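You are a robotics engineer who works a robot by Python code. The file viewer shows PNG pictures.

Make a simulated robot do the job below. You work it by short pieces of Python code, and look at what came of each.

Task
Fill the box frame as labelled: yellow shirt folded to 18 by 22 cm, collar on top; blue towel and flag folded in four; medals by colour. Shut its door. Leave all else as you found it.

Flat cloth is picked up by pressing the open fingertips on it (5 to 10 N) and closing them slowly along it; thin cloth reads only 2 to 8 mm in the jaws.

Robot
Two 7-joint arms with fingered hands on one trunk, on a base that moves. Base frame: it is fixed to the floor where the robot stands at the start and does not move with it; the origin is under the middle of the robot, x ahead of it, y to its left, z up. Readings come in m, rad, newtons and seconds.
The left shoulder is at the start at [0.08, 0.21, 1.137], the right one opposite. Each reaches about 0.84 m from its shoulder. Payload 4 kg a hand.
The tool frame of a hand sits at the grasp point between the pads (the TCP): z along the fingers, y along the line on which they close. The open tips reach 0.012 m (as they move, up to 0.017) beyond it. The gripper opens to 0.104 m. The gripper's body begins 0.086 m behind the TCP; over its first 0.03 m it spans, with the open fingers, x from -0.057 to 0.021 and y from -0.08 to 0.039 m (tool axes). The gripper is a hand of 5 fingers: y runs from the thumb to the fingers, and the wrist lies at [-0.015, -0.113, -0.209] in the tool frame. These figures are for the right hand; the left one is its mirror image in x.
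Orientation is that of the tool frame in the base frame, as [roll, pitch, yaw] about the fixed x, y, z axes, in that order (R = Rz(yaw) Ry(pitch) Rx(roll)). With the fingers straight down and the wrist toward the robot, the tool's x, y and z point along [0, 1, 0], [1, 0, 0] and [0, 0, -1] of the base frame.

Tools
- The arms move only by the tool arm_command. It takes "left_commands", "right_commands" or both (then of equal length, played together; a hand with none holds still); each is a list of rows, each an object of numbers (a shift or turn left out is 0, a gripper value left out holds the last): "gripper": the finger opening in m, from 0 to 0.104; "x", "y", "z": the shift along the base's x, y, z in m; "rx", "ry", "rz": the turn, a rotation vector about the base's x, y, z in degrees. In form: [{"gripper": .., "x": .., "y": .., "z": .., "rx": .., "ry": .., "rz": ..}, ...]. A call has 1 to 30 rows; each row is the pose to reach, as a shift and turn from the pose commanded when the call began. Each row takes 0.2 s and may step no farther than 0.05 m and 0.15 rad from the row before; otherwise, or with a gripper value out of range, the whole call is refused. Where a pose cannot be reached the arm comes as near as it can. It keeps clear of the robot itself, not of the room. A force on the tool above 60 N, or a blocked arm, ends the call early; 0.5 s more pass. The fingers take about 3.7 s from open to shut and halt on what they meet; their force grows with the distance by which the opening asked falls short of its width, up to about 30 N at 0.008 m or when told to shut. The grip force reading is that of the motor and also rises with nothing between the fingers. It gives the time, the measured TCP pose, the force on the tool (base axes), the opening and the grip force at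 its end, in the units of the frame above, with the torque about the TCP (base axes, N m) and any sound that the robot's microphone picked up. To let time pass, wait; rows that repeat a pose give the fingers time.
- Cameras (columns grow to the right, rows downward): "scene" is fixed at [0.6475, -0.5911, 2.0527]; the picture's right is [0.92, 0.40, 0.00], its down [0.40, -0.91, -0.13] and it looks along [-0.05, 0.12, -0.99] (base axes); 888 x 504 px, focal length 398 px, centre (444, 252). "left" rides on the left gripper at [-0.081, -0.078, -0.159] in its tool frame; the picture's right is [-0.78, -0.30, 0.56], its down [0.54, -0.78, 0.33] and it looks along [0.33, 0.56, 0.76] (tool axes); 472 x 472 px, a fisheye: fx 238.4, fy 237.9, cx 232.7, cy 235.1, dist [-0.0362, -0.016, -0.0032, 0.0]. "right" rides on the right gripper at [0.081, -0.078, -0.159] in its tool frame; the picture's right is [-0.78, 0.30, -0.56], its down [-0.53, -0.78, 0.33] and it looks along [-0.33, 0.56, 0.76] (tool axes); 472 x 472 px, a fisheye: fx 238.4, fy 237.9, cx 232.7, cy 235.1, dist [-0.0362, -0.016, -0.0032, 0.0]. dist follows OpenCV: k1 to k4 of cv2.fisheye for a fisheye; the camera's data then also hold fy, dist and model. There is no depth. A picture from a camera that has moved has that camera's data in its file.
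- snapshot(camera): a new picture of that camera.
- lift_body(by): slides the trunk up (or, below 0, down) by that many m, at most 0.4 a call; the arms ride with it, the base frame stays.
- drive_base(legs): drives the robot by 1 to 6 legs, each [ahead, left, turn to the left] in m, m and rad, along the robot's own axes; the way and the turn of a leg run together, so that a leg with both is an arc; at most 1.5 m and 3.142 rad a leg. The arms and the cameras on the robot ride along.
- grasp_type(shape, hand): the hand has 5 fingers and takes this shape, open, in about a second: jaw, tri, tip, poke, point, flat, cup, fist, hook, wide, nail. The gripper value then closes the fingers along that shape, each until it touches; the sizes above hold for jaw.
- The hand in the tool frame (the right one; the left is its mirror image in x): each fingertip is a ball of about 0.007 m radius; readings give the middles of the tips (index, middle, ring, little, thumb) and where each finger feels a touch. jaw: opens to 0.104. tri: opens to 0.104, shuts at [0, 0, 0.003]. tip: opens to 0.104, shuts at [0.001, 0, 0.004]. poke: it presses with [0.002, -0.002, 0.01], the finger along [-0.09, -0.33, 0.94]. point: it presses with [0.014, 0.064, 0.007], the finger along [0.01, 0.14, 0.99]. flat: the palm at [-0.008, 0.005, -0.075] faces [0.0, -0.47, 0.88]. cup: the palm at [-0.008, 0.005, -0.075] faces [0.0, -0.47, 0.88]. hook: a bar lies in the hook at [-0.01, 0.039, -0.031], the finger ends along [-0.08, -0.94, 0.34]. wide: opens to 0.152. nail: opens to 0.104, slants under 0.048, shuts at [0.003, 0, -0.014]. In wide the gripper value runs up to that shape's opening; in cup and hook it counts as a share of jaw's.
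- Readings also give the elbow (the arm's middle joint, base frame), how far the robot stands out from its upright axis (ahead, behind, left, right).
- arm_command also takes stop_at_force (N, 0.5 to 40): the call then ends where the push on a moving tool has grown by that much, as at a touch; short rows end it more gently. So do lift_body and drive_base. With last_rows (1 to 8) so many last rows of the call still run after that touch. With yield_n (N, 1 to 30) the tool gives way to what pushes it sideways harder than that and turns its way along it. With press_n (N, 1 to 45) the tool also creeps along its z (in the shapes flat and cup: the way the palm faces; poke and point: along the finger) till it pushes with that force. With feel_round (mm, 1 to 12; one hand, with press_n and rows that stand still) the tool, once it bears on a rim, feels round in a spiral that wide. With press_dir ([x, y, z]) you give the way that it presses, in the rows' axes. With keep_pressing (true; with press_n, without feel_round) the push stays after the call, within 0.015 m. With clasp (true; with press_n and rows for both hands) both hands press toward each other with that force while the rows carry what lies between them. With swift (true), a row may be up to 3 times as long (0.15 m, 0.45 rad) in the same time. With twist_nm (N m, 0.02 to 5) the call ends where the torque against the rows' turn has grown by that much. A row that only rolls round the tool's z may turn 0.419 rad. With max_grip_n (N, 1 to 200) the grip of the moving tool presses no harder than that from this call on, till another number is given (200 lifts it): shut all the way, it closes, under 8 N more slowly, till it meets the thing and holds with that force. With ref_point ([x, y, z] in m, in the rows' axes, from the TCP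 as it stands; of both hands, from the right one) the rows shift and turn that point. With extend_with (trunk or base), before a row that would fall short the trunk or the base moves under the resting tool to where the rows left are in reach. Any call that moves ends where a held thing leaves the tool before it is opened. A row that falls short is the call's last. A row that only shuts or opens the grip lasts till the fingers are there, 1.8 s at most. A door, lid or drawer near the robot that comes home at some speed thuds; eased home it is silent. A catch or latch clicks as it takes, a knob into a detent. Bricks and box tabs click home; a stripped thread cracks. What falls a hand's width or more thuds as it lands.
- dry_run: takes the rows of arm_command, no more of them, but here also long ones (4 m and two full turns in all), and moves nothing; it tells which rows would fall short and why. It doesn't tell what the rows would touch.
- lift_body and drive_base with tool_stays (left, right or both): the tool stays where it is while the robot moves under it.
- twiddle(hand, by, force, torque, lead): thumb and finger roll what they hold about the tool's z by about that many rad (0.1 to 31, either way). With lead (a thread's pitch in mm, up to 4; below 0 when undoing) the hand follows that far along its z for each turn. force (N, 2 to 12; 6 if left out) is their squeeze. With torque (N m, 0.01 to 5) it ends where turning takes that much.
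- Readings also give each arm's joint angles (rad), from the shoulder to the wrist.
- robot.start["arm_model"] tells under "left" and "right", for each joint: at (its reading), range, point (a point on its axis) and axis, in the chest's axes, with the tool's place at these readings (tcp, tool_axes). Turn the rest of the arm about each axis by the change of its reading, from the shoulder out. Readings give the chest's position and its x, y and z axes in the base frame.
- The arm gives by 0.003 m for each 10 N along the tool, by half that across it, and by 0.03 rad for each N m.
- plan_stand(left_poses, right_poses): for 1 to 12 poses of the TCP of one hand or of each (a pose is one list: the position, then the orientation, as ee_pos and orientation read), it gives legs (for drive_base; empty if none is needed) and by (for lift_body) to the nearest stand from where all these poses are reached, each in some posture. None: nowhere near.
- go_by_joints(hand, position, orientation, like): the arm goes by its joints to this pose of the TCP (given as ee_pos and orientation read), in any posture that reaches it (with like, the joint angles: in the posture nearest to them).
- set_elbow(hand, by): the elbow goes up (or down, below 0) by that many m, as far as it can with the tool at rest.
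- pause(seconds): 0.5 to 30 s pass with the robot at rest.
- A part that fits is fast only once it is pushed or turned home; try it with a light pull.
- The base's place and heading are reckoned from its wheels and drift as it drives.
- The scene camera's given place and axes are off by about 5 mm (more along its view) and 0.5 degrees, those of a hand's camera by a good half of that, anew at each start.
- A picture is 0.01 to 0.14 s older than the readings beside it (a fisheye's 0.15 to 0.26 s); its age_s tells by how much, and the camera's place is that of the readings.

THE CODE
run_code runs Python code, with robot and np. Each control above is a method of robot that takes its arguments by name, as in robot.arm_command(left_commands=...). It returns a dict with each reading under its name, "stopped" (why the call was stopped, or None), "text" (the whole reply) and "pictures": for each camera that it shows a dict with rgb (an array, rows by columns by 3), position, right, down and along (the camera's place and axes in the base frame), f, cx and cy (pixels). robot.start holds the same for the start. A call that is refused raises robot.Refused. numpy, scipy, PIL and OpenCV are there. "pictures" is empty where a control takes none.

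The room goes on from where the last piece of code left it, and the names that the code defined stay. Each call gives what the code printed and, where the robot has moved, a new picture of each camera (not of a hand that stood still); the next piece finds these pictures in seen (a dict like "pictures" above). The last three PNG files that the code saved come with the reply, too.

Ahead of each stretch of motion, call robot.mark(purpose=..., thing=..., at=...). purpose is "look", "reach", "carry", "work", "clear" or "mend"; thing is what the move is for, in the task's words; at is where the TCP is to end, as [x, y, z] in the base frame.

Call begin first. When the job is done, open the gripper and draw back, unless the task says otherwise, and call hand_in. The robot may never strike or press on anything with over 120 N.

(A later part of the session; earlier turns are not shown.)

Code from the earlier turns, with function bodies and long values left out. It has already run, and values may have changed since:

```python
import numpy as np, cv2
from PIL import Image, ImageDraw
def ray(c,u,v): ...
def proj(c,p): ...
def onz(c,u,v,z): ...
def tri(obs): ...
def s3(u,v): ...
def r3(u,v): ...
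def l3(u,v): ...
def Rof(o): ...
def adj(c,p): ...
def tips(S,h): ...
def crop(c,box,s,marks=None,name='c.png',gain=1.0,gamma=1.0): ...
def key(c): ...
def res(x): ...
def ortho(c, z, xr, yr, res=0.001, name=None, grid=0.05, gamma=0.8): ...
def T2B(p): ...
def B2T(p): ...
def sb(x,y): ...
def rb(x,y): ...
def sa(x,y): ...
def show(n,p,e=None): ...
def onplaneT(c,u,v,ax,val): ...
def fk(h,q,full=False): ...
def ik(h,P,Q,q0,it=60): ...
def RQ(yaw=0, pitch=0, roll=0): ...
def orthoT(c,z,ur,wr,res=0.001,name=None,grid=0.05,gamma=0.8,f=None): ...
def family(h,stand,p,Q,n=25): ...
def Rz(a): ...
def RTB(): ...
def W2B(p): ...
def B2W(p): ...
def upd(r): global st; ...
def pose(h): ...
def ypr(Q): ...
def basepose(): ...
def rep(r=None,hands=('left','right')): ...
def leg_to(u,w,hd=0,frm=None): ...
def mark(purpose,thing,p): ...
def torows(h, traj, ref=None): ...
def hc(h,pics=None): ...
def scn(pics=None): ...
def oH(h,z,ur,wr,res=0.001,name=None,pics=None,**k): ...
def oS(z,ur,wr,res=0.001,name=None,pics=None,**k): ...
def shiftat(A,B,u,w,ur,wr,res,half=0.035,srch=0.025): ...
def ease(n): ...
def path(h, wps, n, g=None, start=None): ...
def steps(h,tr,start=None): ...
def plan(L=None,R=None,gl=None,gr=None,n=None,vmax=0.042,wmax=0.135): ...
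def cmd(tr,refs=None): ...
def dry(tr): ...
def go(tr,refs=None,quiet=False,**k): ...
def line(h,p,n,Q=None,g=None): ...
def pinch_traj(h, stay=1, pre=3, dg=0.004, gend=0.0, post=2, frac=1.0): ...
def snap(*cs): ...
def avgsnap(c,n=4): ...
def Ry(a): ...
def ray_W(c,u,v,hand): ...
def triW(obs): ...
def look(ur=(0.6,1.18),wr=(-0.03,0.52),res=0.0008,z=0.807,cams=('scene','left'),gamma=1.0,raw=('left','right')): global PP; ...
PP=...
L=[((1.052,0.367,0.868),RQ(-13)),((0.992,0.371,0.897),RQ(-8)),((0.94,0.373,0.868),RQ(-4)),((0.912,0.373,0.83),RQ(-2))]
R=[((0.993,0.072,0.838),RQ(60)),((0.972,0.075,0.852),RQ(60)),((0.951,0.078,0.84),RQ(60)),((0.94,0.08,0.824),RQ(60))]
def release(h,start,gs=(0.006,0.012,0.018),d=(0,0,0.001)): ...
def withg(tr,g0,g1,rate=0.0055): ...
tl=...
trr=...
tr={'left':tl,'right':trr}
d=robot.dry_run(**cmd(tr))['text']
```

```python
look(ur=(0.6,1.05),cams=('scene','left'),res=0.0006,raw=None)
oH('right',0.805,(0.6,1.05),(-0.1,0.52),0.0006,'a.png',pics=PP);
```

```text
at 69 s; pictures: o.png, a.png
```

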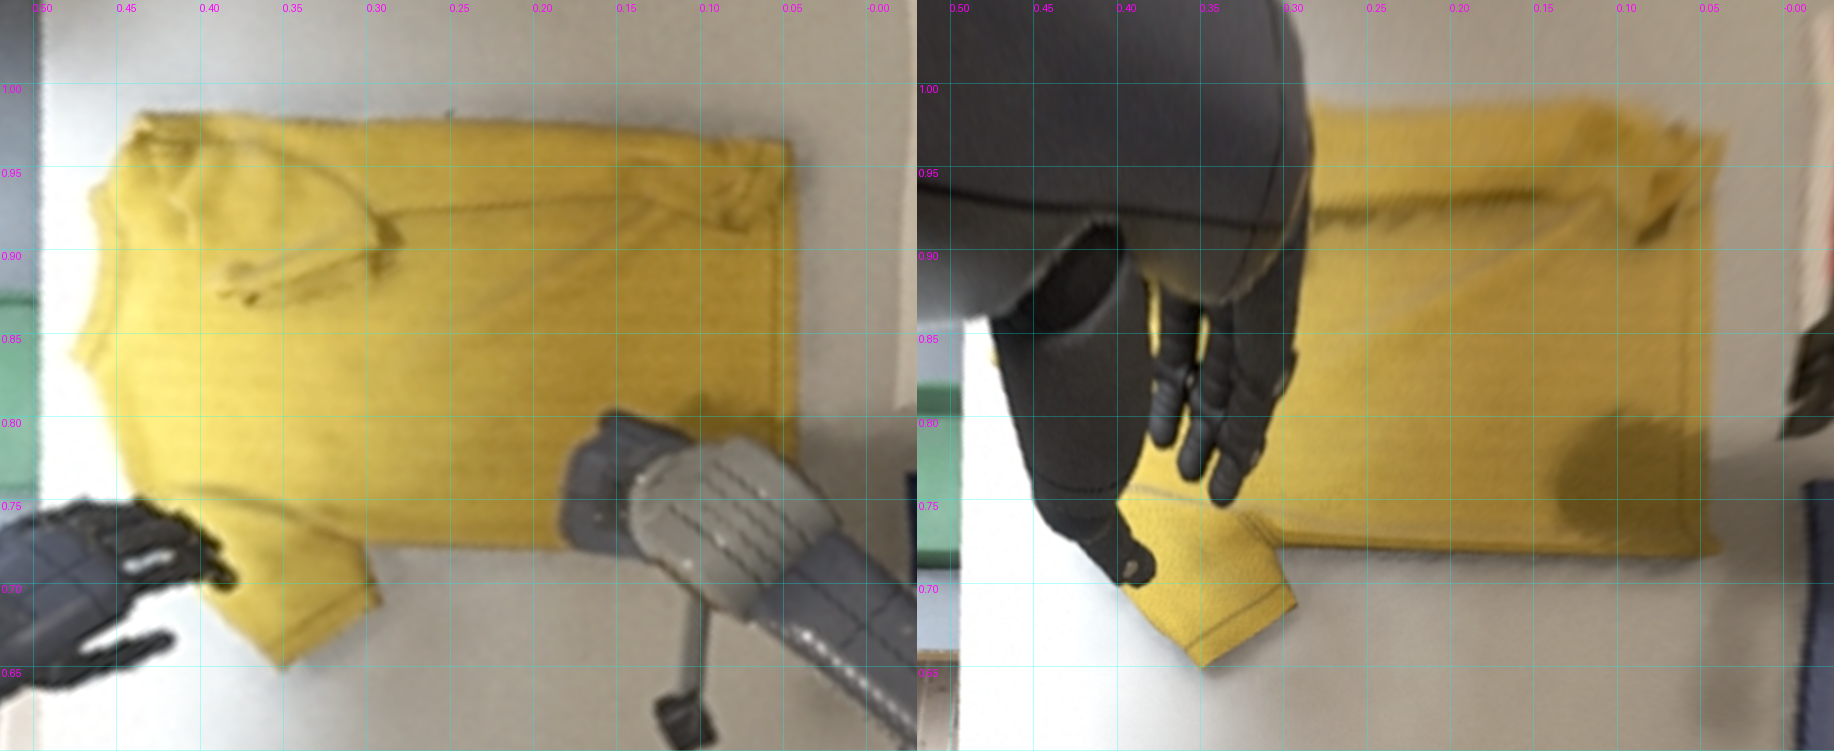

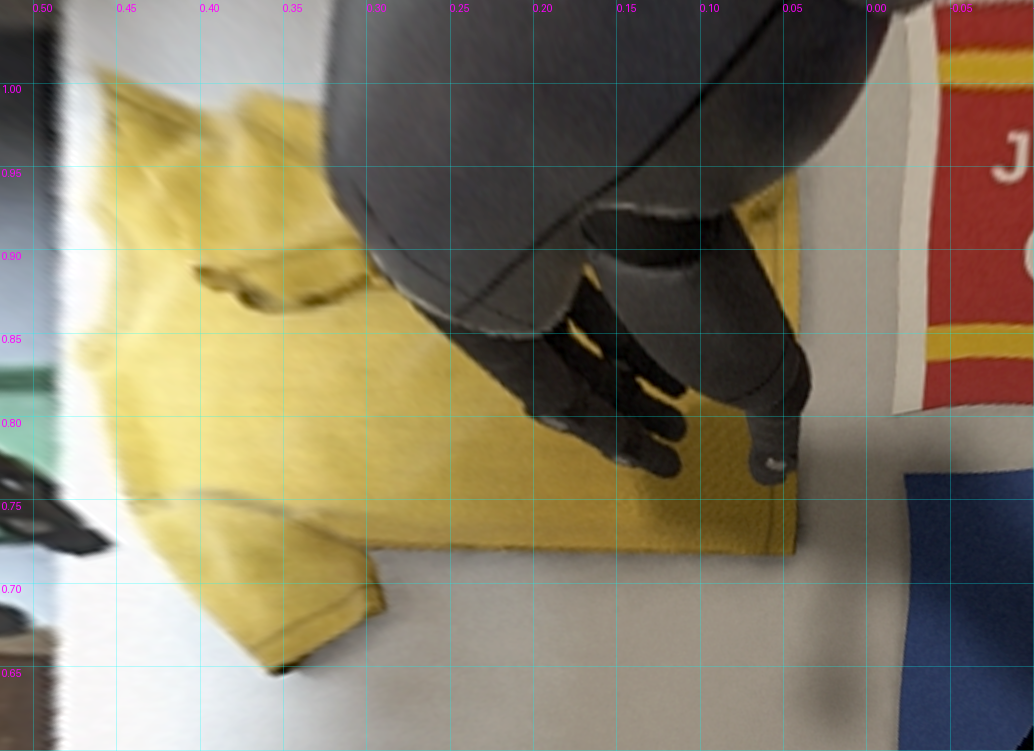

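```python
mark('reach','yellow shirt',(0.675,0.336,0.815))
tr=plan(L=[((0.677,0.338,0.84),RQ(-53)),((0.675,0.336,0.8155),RQ(-55))],R=[((0.731,0.072,0.84),RQ(87)),((0.73,0.073,0.8155),RQ(88))],n=6)
d=robot.dry_run(**cmd(tr))['text'];print(d.split('\nleft fingertips')[0])
def both_pinch(sl,sr,pre=4,dg=0.004):
    a=pinch_traj('left',sl,pre=pre,dg=dg);b=pinch_traj('right',sr,pre=pre,dg=dg)
    while len(a)<len(b):a.append(a[-1])
    while len(b)<len(a):b.append(b[-1])
    return {'left':a,'right':b}
if d.startswith('every'):
    go(tr,quiet=True)
    mark('work','yellow shirt',(0.675,0.336,0.813))
    go(both_pinch(0,1),press_n=6)
    PP=snap('left','right')
    Image.fromarray(np.hstack([np.array(crop(PP['left'],(150,170,350,370),4,None,None,gamma=0.7)),np.array(crop(PP['right'],(120,170,320,370),4,None,None,gamma=0.7))])).save('a.png')
```

```text
every row is in reach
stopped: None t 73.9
  > left joints allow a turn about the tool's z of: [3.665, -2.094]
  > right joints allow a turn about the tool's z of: [3.665, -2.793]
left [0.6753 0.3355 0.8132] [-54.9   0.1  -0.2] F [2.3 0.1 8.1] g 0.0091 30.2 el [0.43 0.65 1.1 ] q [ 1.49  1.24 -2.18  2.08  1.13 -0.62 -0.27]
right [0.7315 0.0851 0.8122] [87.9  0.5 -0.1] F [ 3.3 -2.   6.8] g 0.0055 30.0 el [ 0.54 -0.26  1.  ] q [ 0.97  0.89 -1.69  1.74  1.35 -1.11 -0.84]
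base [0.347 0.157 0.676] chest z 1.192
at 74 s; pictures: scene, right, left, a.png
```

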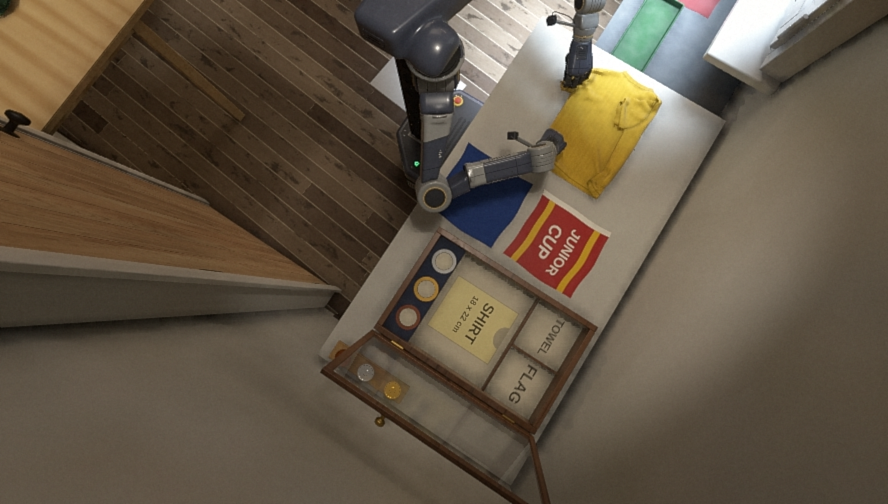

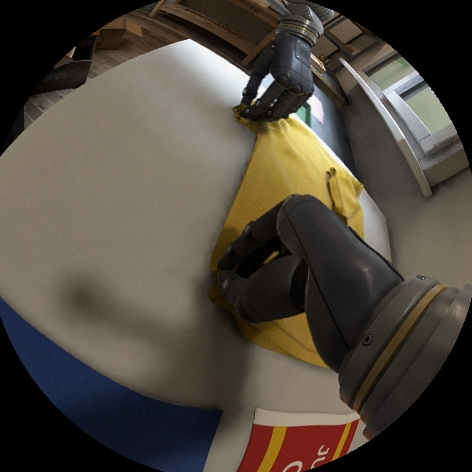

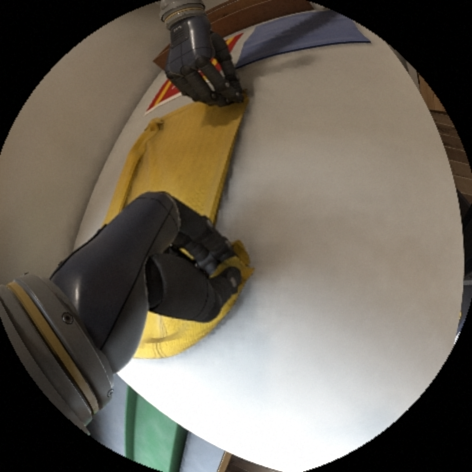

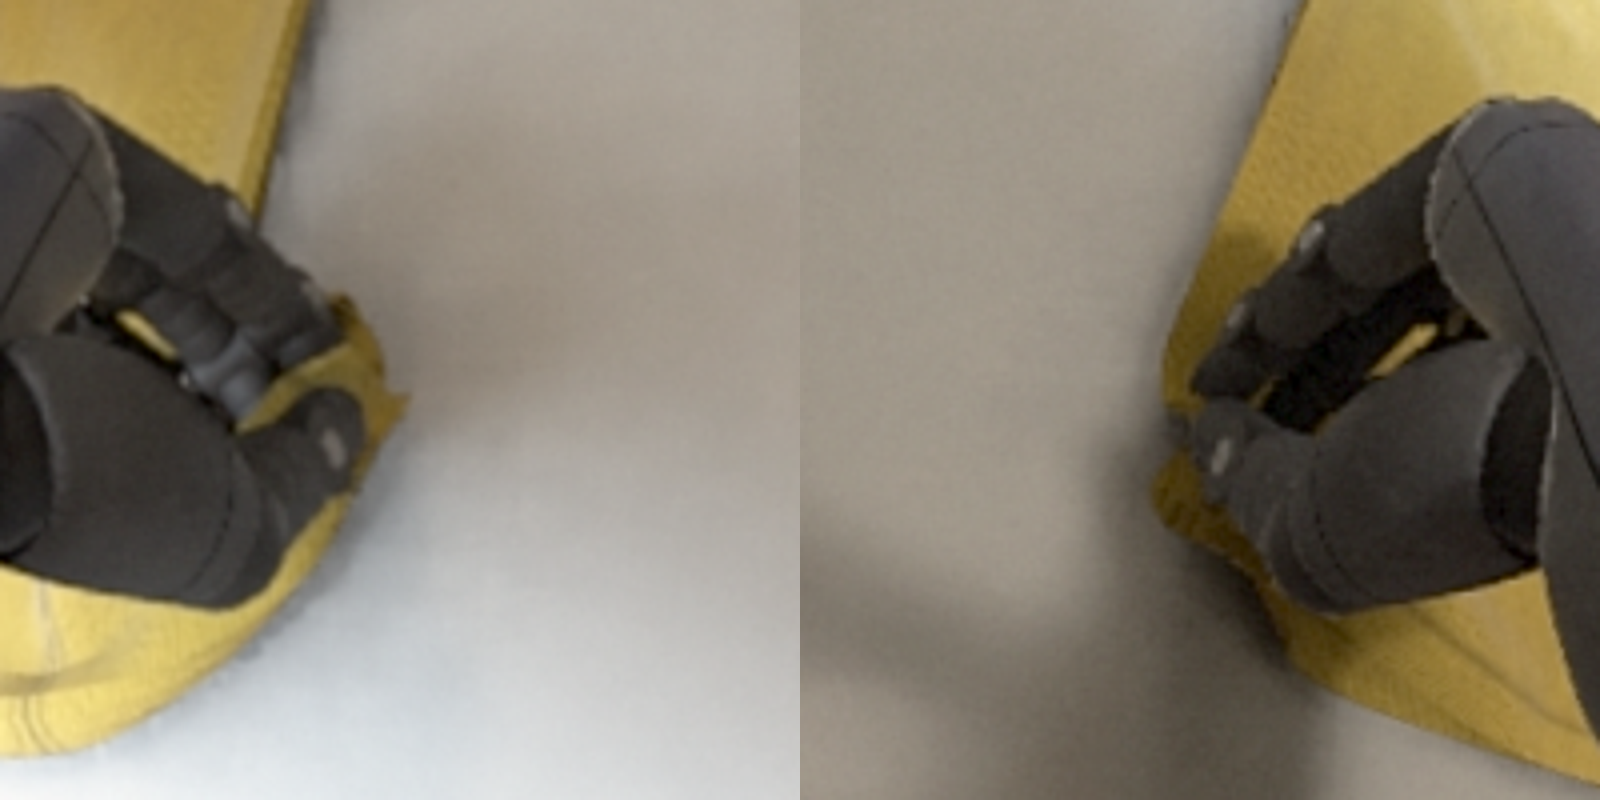

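```python
mark('work','yellow shirt',(0.893,0.348,0.84))
L=[((0.70,0.339,0.875),Ry(-3)@RQ(-53)),((0.785,0.343,0.915),Ry(-10)@RQ(-50)),((0.86,0.347,0.882),Ry(-18)@RQ(-46)),((0.893,0.348,0.842),Ry(-22)@RQ(-45))]
R=[((0.744,0.084,0.842),Ry(-5)@RQ(88)),((0.782,0.082,0.862),Ry(-15)@RQ(88)),((0.814,0.08,0.85),Ry(-25)@RQ(88)),((0.83,0.079,0.835),Ry(-30)@RQ(88))]
tr=plan(L=L,R=R,vmax=0.025)
d=robot.dry_run(**cmd(tr))['text'];print(len(tr['left']),d.split('\nleft fingertips')[0])
if d.startswith('every'):
    go(tr)
    look(ur=(0.68,1.03),cams=('scene','left'),res=0.0006)
```

```text
17 every row is in reach
stopped: None t 78.1
  > left joints allow a turn about the tool's z of: [0.873, -2.618]
  > right joints allow a turn about the tool's z of: [3.142, -0.349]
left [0.8931 0.3489 0.8395] [-47.4 -15.4 -15.7] F [-1.  -2.4  1.9] g 0.0023 30.1 el [0.64 0.57 1.12] q [ 0.68  1.33 -1.69  1.04  1.83 -1.12 -0.46]
right [0.8292 0.0788 0.8319] [88.4 -1.3 29.9] F [ 0.3  1.  -1.4] g 0.001 29.6 el [ 0.67 -0.16  1.05] q [ 0.35  1.11 -1.32  0.75  1.85 -1.57 -1.05]
base [0.347 0.157 0.676] chest z 1.1921
at 78 s; pictures: scene, right, left, o.png, b.png
```

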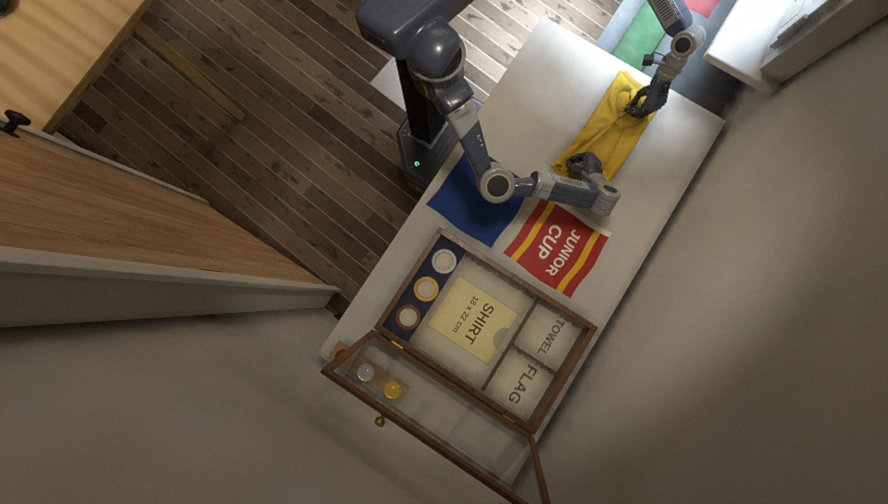

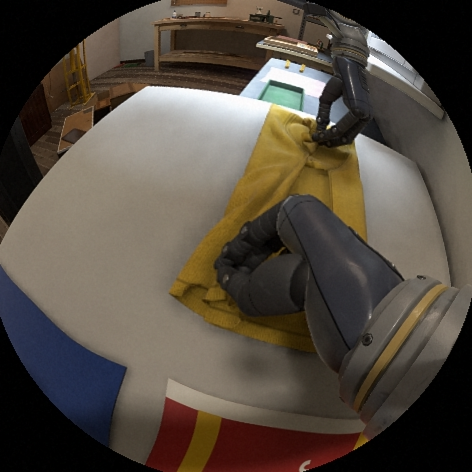

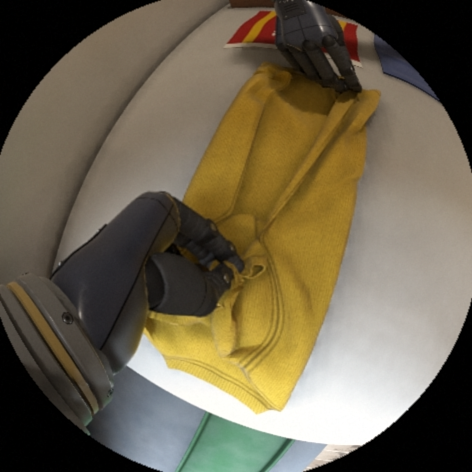

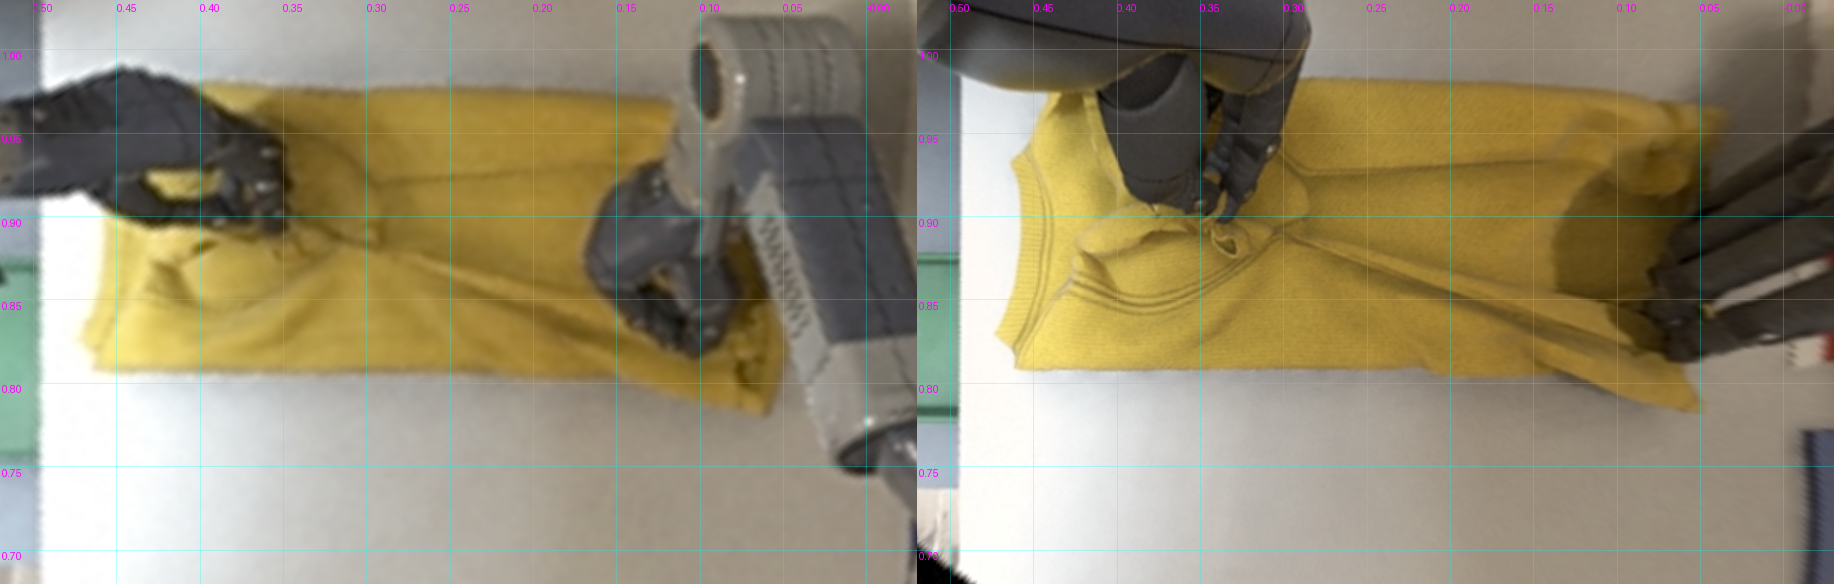

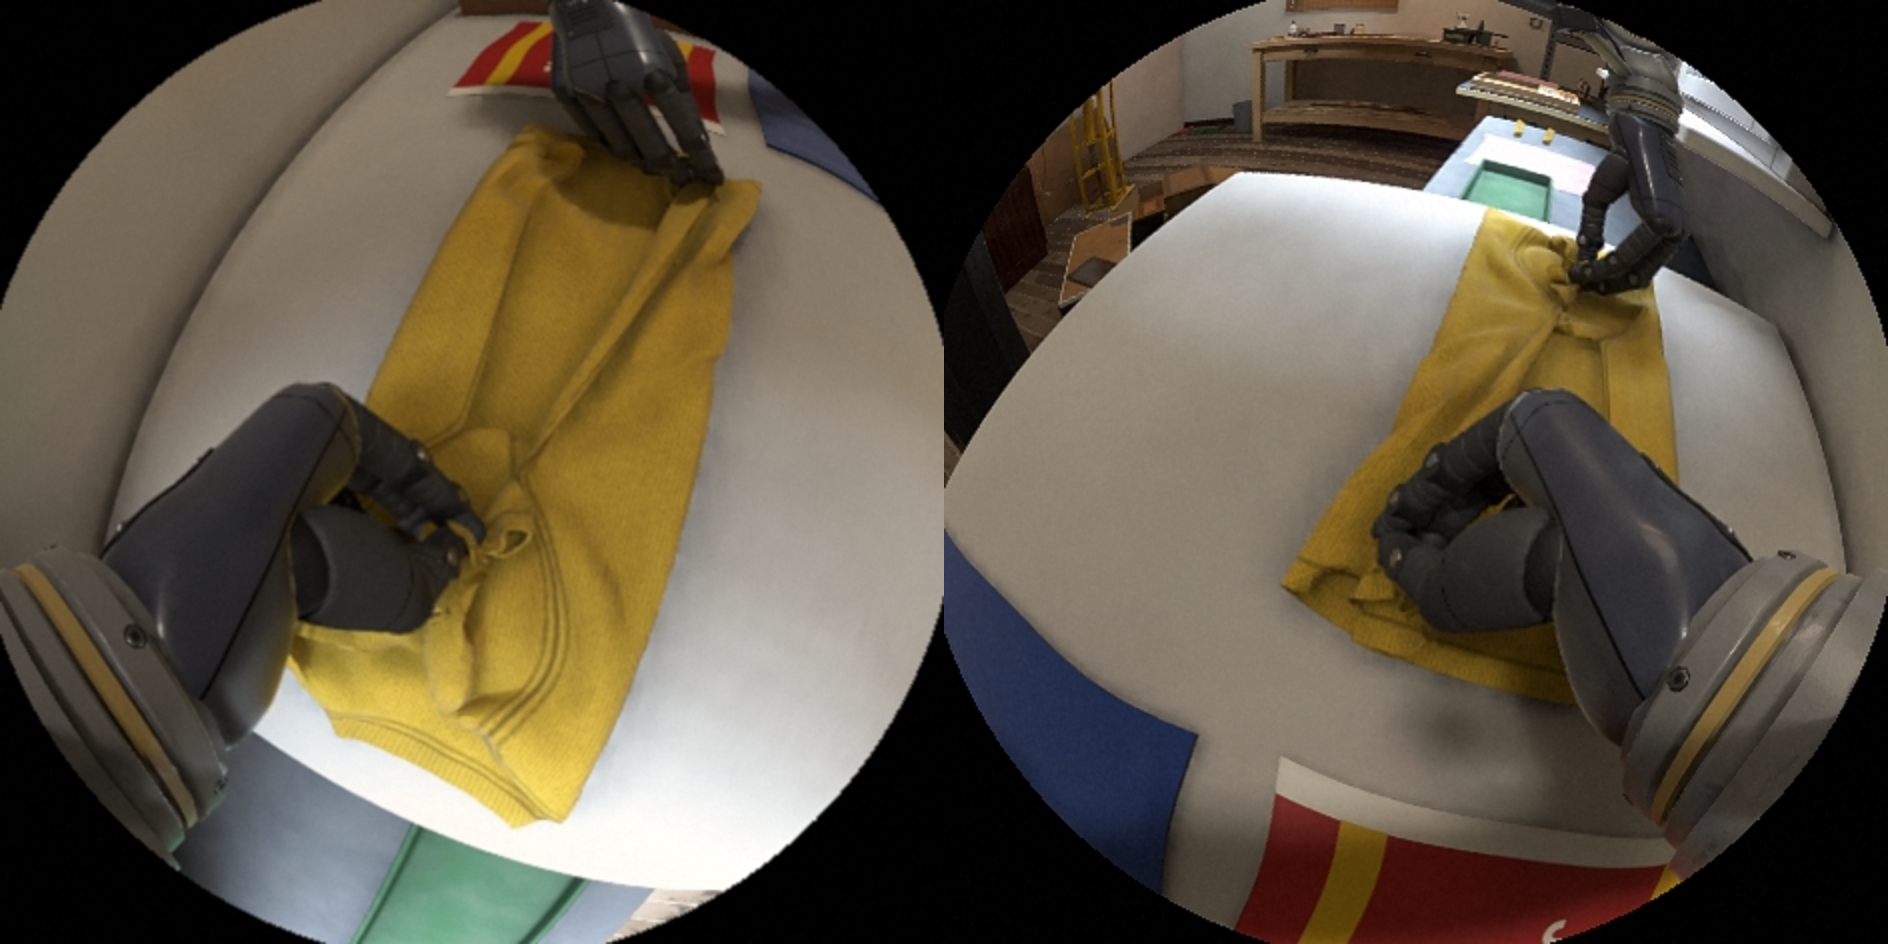

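```python
QL=pose('left')[1];QR=pose('right')[1]
tl=path('left',[((0.893,0.348,0.831),QL)],4);trr=path('right',[((0.848,0.076,0.829),QR)],4)
tl+=release('left',tl[-1][:2],d=(0.002,0,0.001));trr+=release('right',trr[-1][:2],d=(0.003,0,0.0005))
mark('work','yellow shirt',(0.893,0.348,0.831))
go({'left':tl,'right':trr},quiet=True)
mark('clear','yellow shirt',(0.915,0.22,0.90))
tr=plan(L=[((0.912,0.345,0.872),Ry(-18)@RQ(-48)),((0.915,0.22,0.905),RQ(-70))],R=[((0.872,0.078,0.862),Ry(-24)@RQ(88)),((0.82,0.11,0.895),RQ(90))],gl=0.044,gr=0.044,vmax=0.035)
d=robot.dry_run(**cmd(tr))['text'];print(len(tr['left']),d.split('\nleft fingertips')[0])
if d.startswith('every'):
    go(tr)
    look(ur=(0.68,1.03),cams=('scene','left'),res=0.0006)
```

```text
7 every row is in reach
stopped: None t 83.0
  > left joints allow a turn about the tool's z of: [1.222, -3.316]
  > right joints allow a turn about the tool's z of: [3.491, -2.269]
left [0.915  0.2199 0.9049] [-69.8  -0.4  -0.4] F [-0.1 -0.5  1.7] g 0.0437 0.0 el [0.67 0.54 1.14] q [ 0.53  1.38 -1.58  1.22  1.78 -0.96 -0.67]
right [0.8201 0.1104 0.8954] [90.1  0.   0.1] F [ 0.2 -1.8 -0.6] g 0.0421 0.0 el [ 0.64 -0.23  1.07] q [ 0.63  1.16 -1.42  1.48  1.61 -1.21 -0.84]
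base [0.347 0.157 0.676] chest z 1.1919
at 83 s; pictures: scene, right, left, o.png, b.png
```

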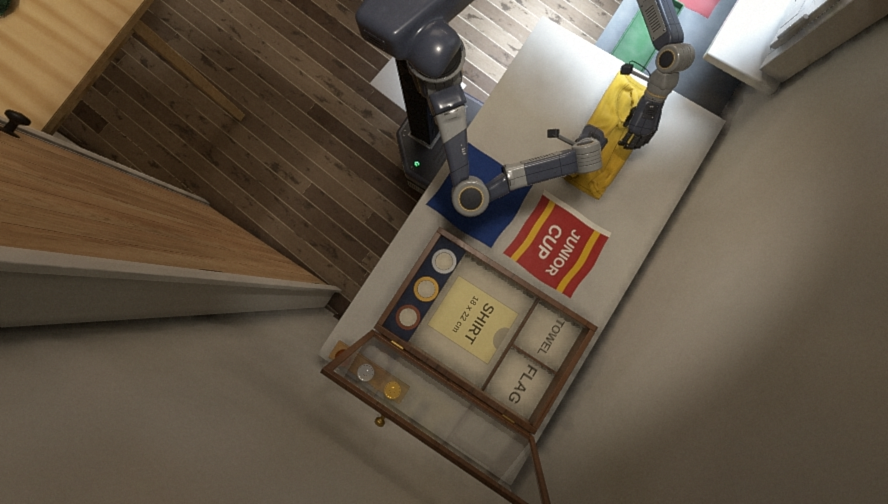

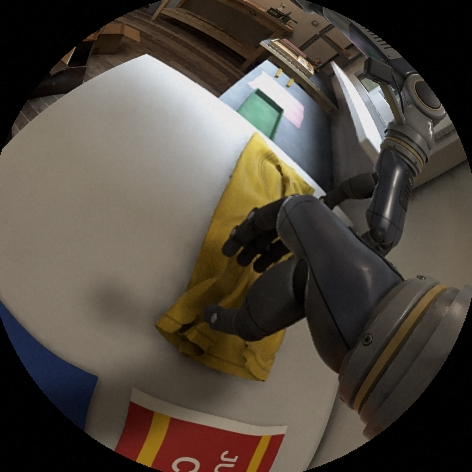

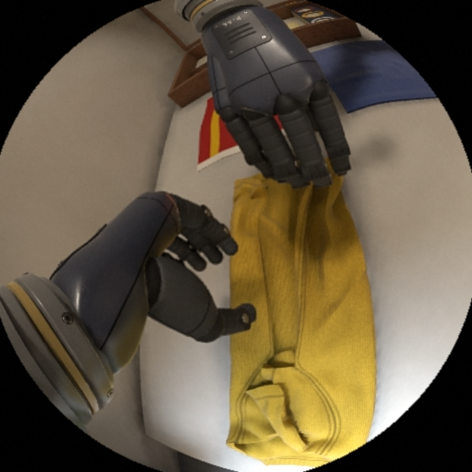

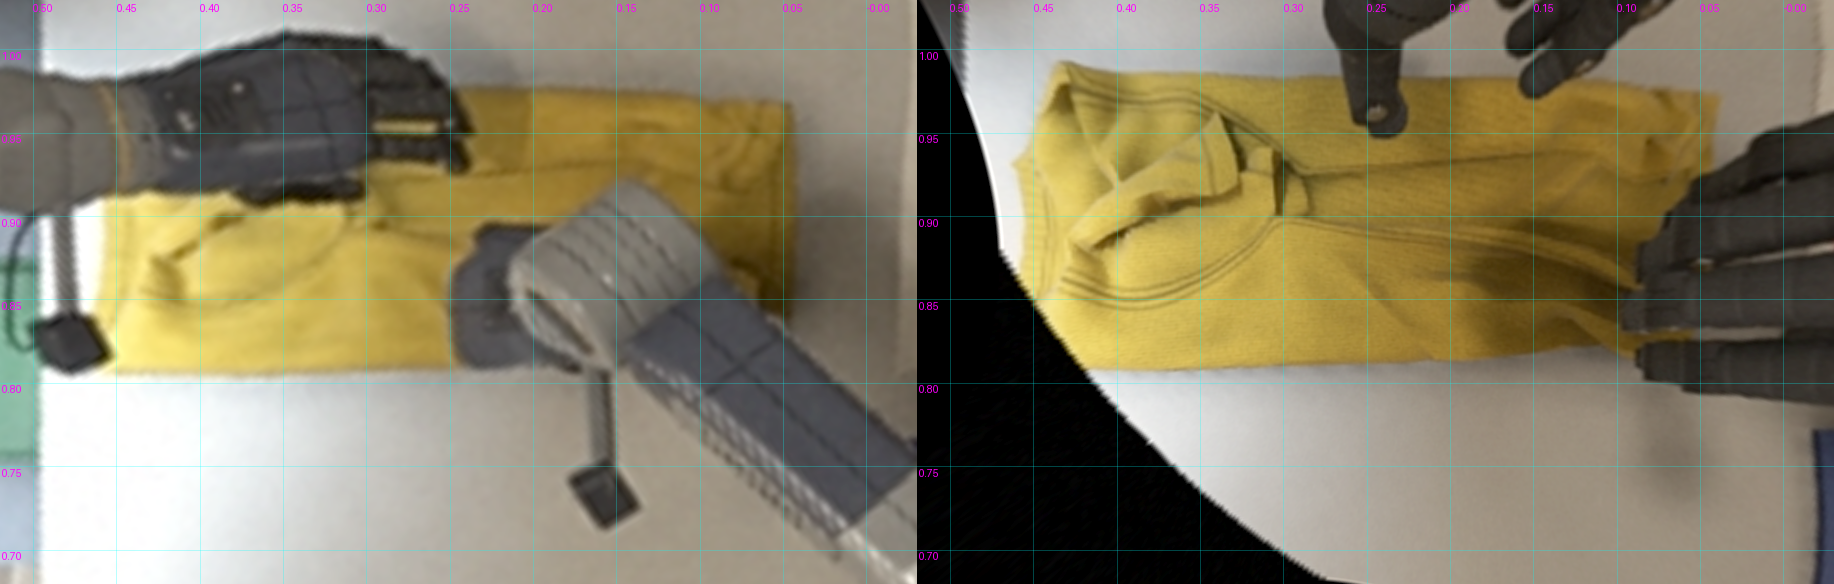

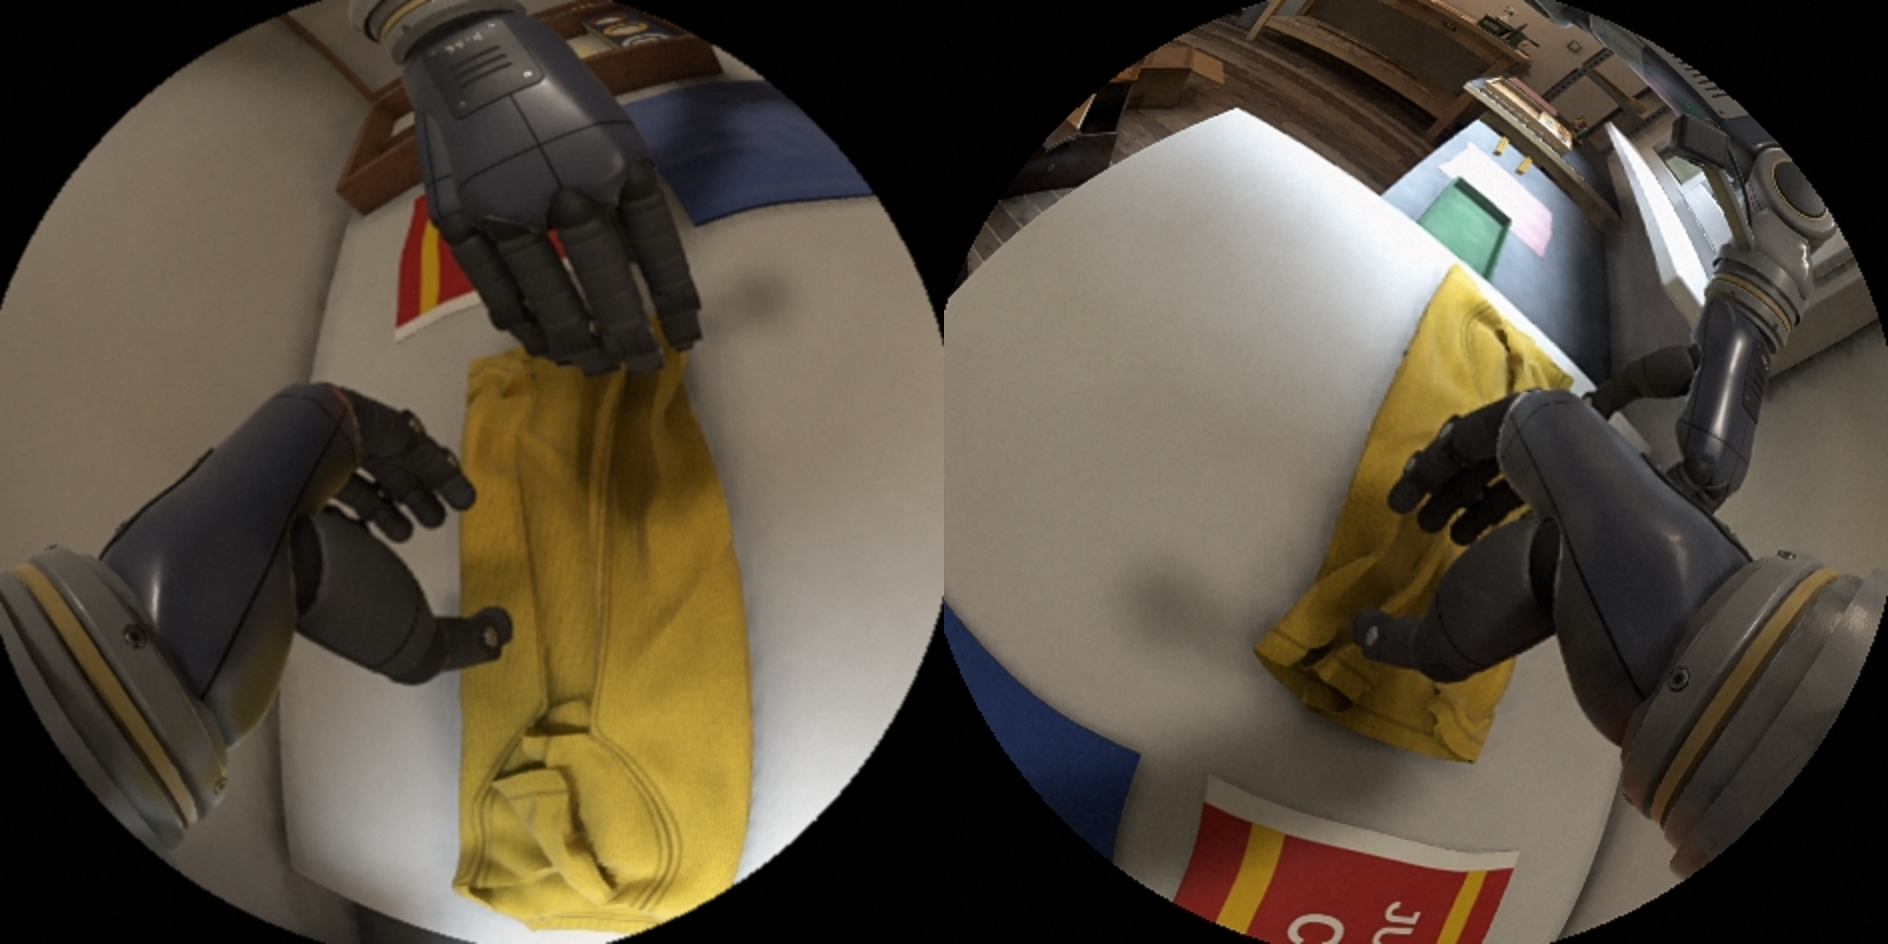

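```python
oH('right',0.808,(0.74,1.02),(-0.04,0.24),0.0004,'a.png',pics=PP)
mark('reach','yellow shirt',(0.94,0.155,0.905))
rep(robot.drive_base(legs=[leg_to(0.37,0.09,0.676)]))
look(ur=(0.74,1.04),wr=(-0.12,0.24),cams=('right','left'),res=0.0004,raw=None,z=0.806)
```

```text
stopped: None t 84.6
left [0.9378 0.1491 0.9051] [-69.8  -0.2  -0.2] F [-0.4 -0.9  1.7] g 0.0437 0.0 el [0.69 0.47 1.14] q [ 0.54  1.38 -1.58  1.22  1.77 -0.96 -0.67]
right [0.842  0.0399 0.8955] [90.1  0.1  0.2] F [ 1.2 -1.1 -1.2] g 0.0421 0.0 el [ 0.66 -0.3   1.07] q [ 0.63  1.16 -1.42  1.48  1.61 -1.21 -0.84]
base [0.372 0.086 0.505] chest z 1.1919
at 85 s; pictures: scene, right, left, a.png, o.png
```

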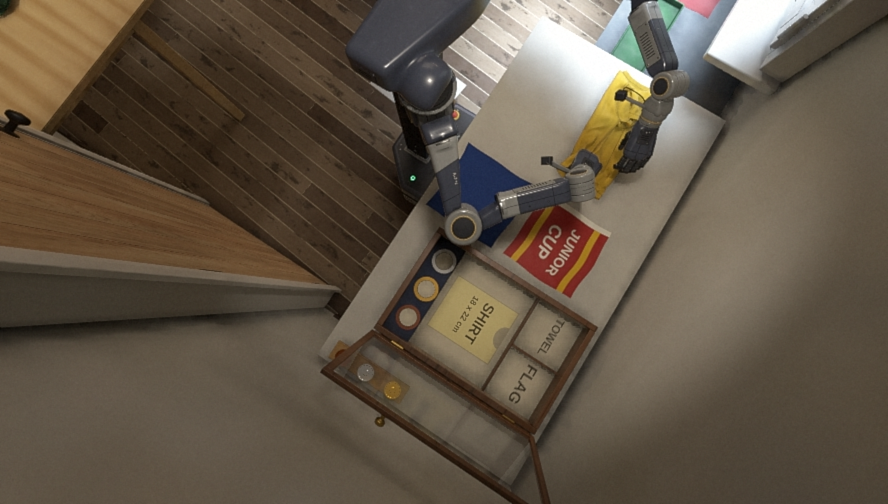

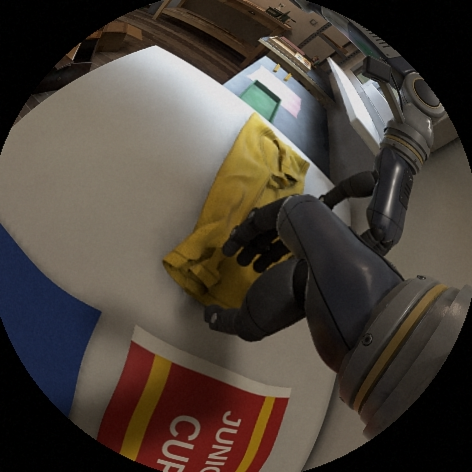

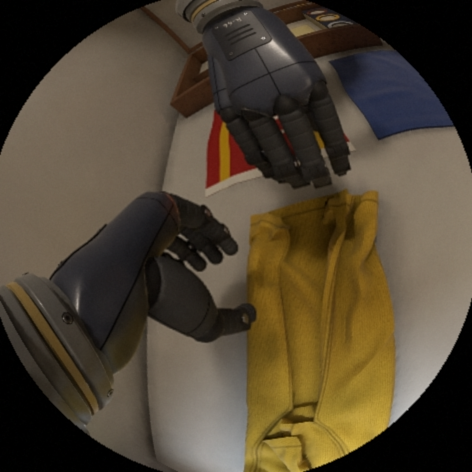

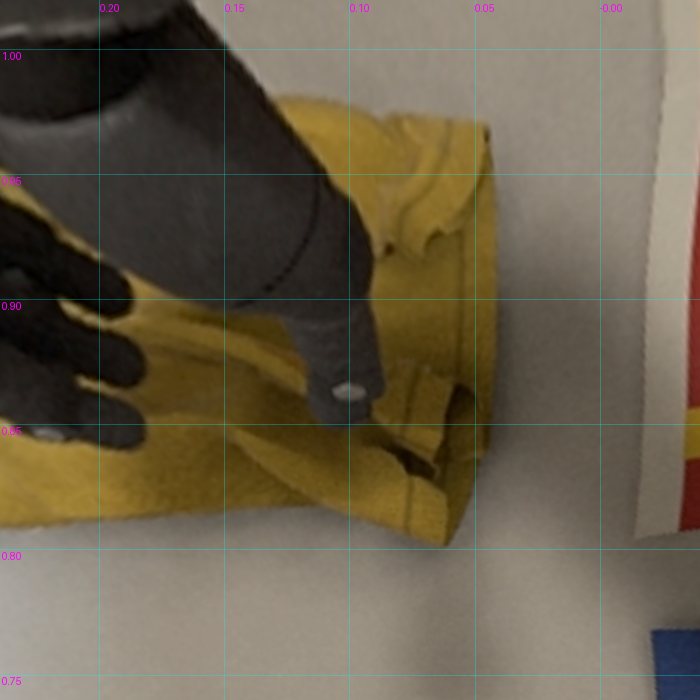

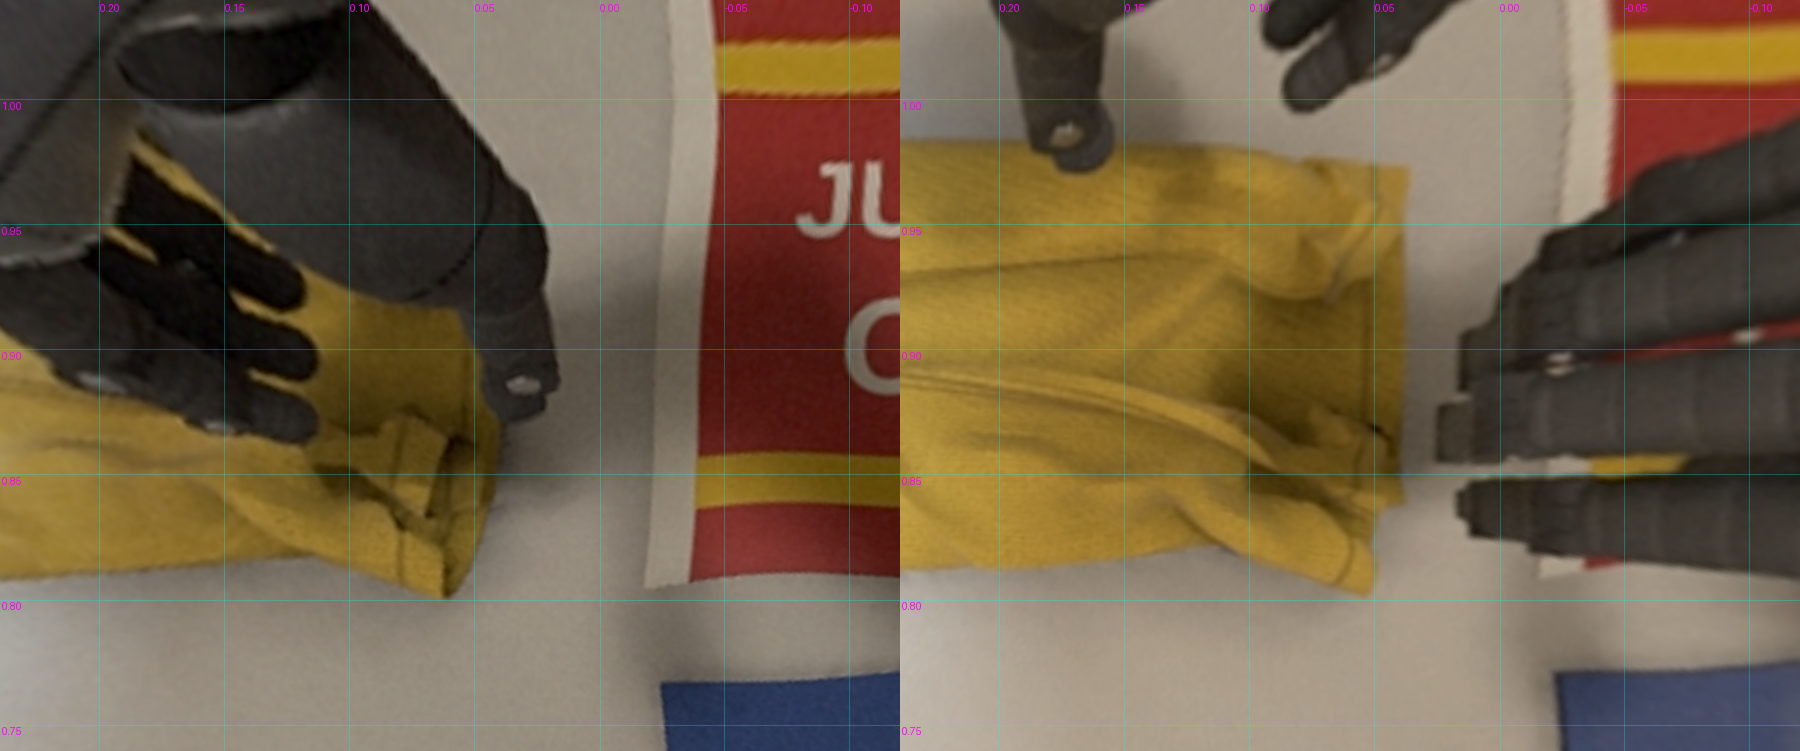

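```python
mark('reach','yellow shirt',(0.94,0.071,0.819))
tr=plan(L=[((0.94,0.08,0.86),RQ(-76)),((0.94,0.071,0.8195),RQ(-78))],R=[((0.836,0.066,0.86),RQ(90)),((0.835,0.069,0.8195),RQ(90))],n=7)
d=robot.dry_run(**cmd(tr))['text'];print(d.split('\nleft fingertips')[0])
if d.startswith('every'):
    go(tr)
    mark('work','yellow shirt',(0.94,0.071,0.815))
    go(both_pinch(0,0,pre=5,dg=0.005),press_n=8)
    PP=snap('left','right')
    Image.fromarray(np.hstack([np.array(crop(PP['left'],(150,150,380,380),4,None,None,gamma=0.7)),np.array(crop(PP['right'],(100,150,330,380),4,None,None,gamma=0.7))])).save('a.png')
```

```text
every row is in reach
stopped: None t 86.6
  > left joints allow a turn about the tool's z of: [0.698, -0.349]
  > right joints allow a turn about the tool's z of: [2.443, -1.396]
left [0.9396 0.072  0.8194] [-77.9  -0.1   0.1] F [-0.3  0.   2.7] g 0.0437 0.0 el [0.71 0.39 1.09] q [ 0.26  1.21 -1.57  0.94  1.76 -0.89 -0.88]
right [0.8348 0.0696 0.8195] [90.1  0.1  0.1] F [ 2.4 -1.4  1.2] g 0.0424 0.1 el [ 0.66 -0.28  1.03] q [ 0.57  1.03 -1.52  1.39  1.51 -1.07 -0.89]
base [0.372 0.086 0.505] chest z 1.1915
stopped: None t 91.9
  > left joints allow a turn about the tool's z of: [0.698, -0.349]
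  > right joints allow a turn about the tool's z of: [2.443, -1.396]
left [0.9404 0.0705 0.8148] [-77.8   0.3   0.3] F [-0.3 -2.1  9.8] g 0.0099 29.8 el [0.71 0.39 1.08] q [ 0.26  1.2  -1.56  0.92  1.76 -0.88 -0.9 ]
right [0.8341 0.0713 0.8126] [90.2  0.5 -0.2] F [1.6 0.5 7.1] g 0.0088 30.2 el [ 0.65 -0.27  1.03] q [ 0.56  1.01 -1.52  1.37  1.51 -1.05 -0.91]
base [0.372 0.086 0.505] chest z 1.1916
at 92 s; pictures: scene, right, left, a.png
```

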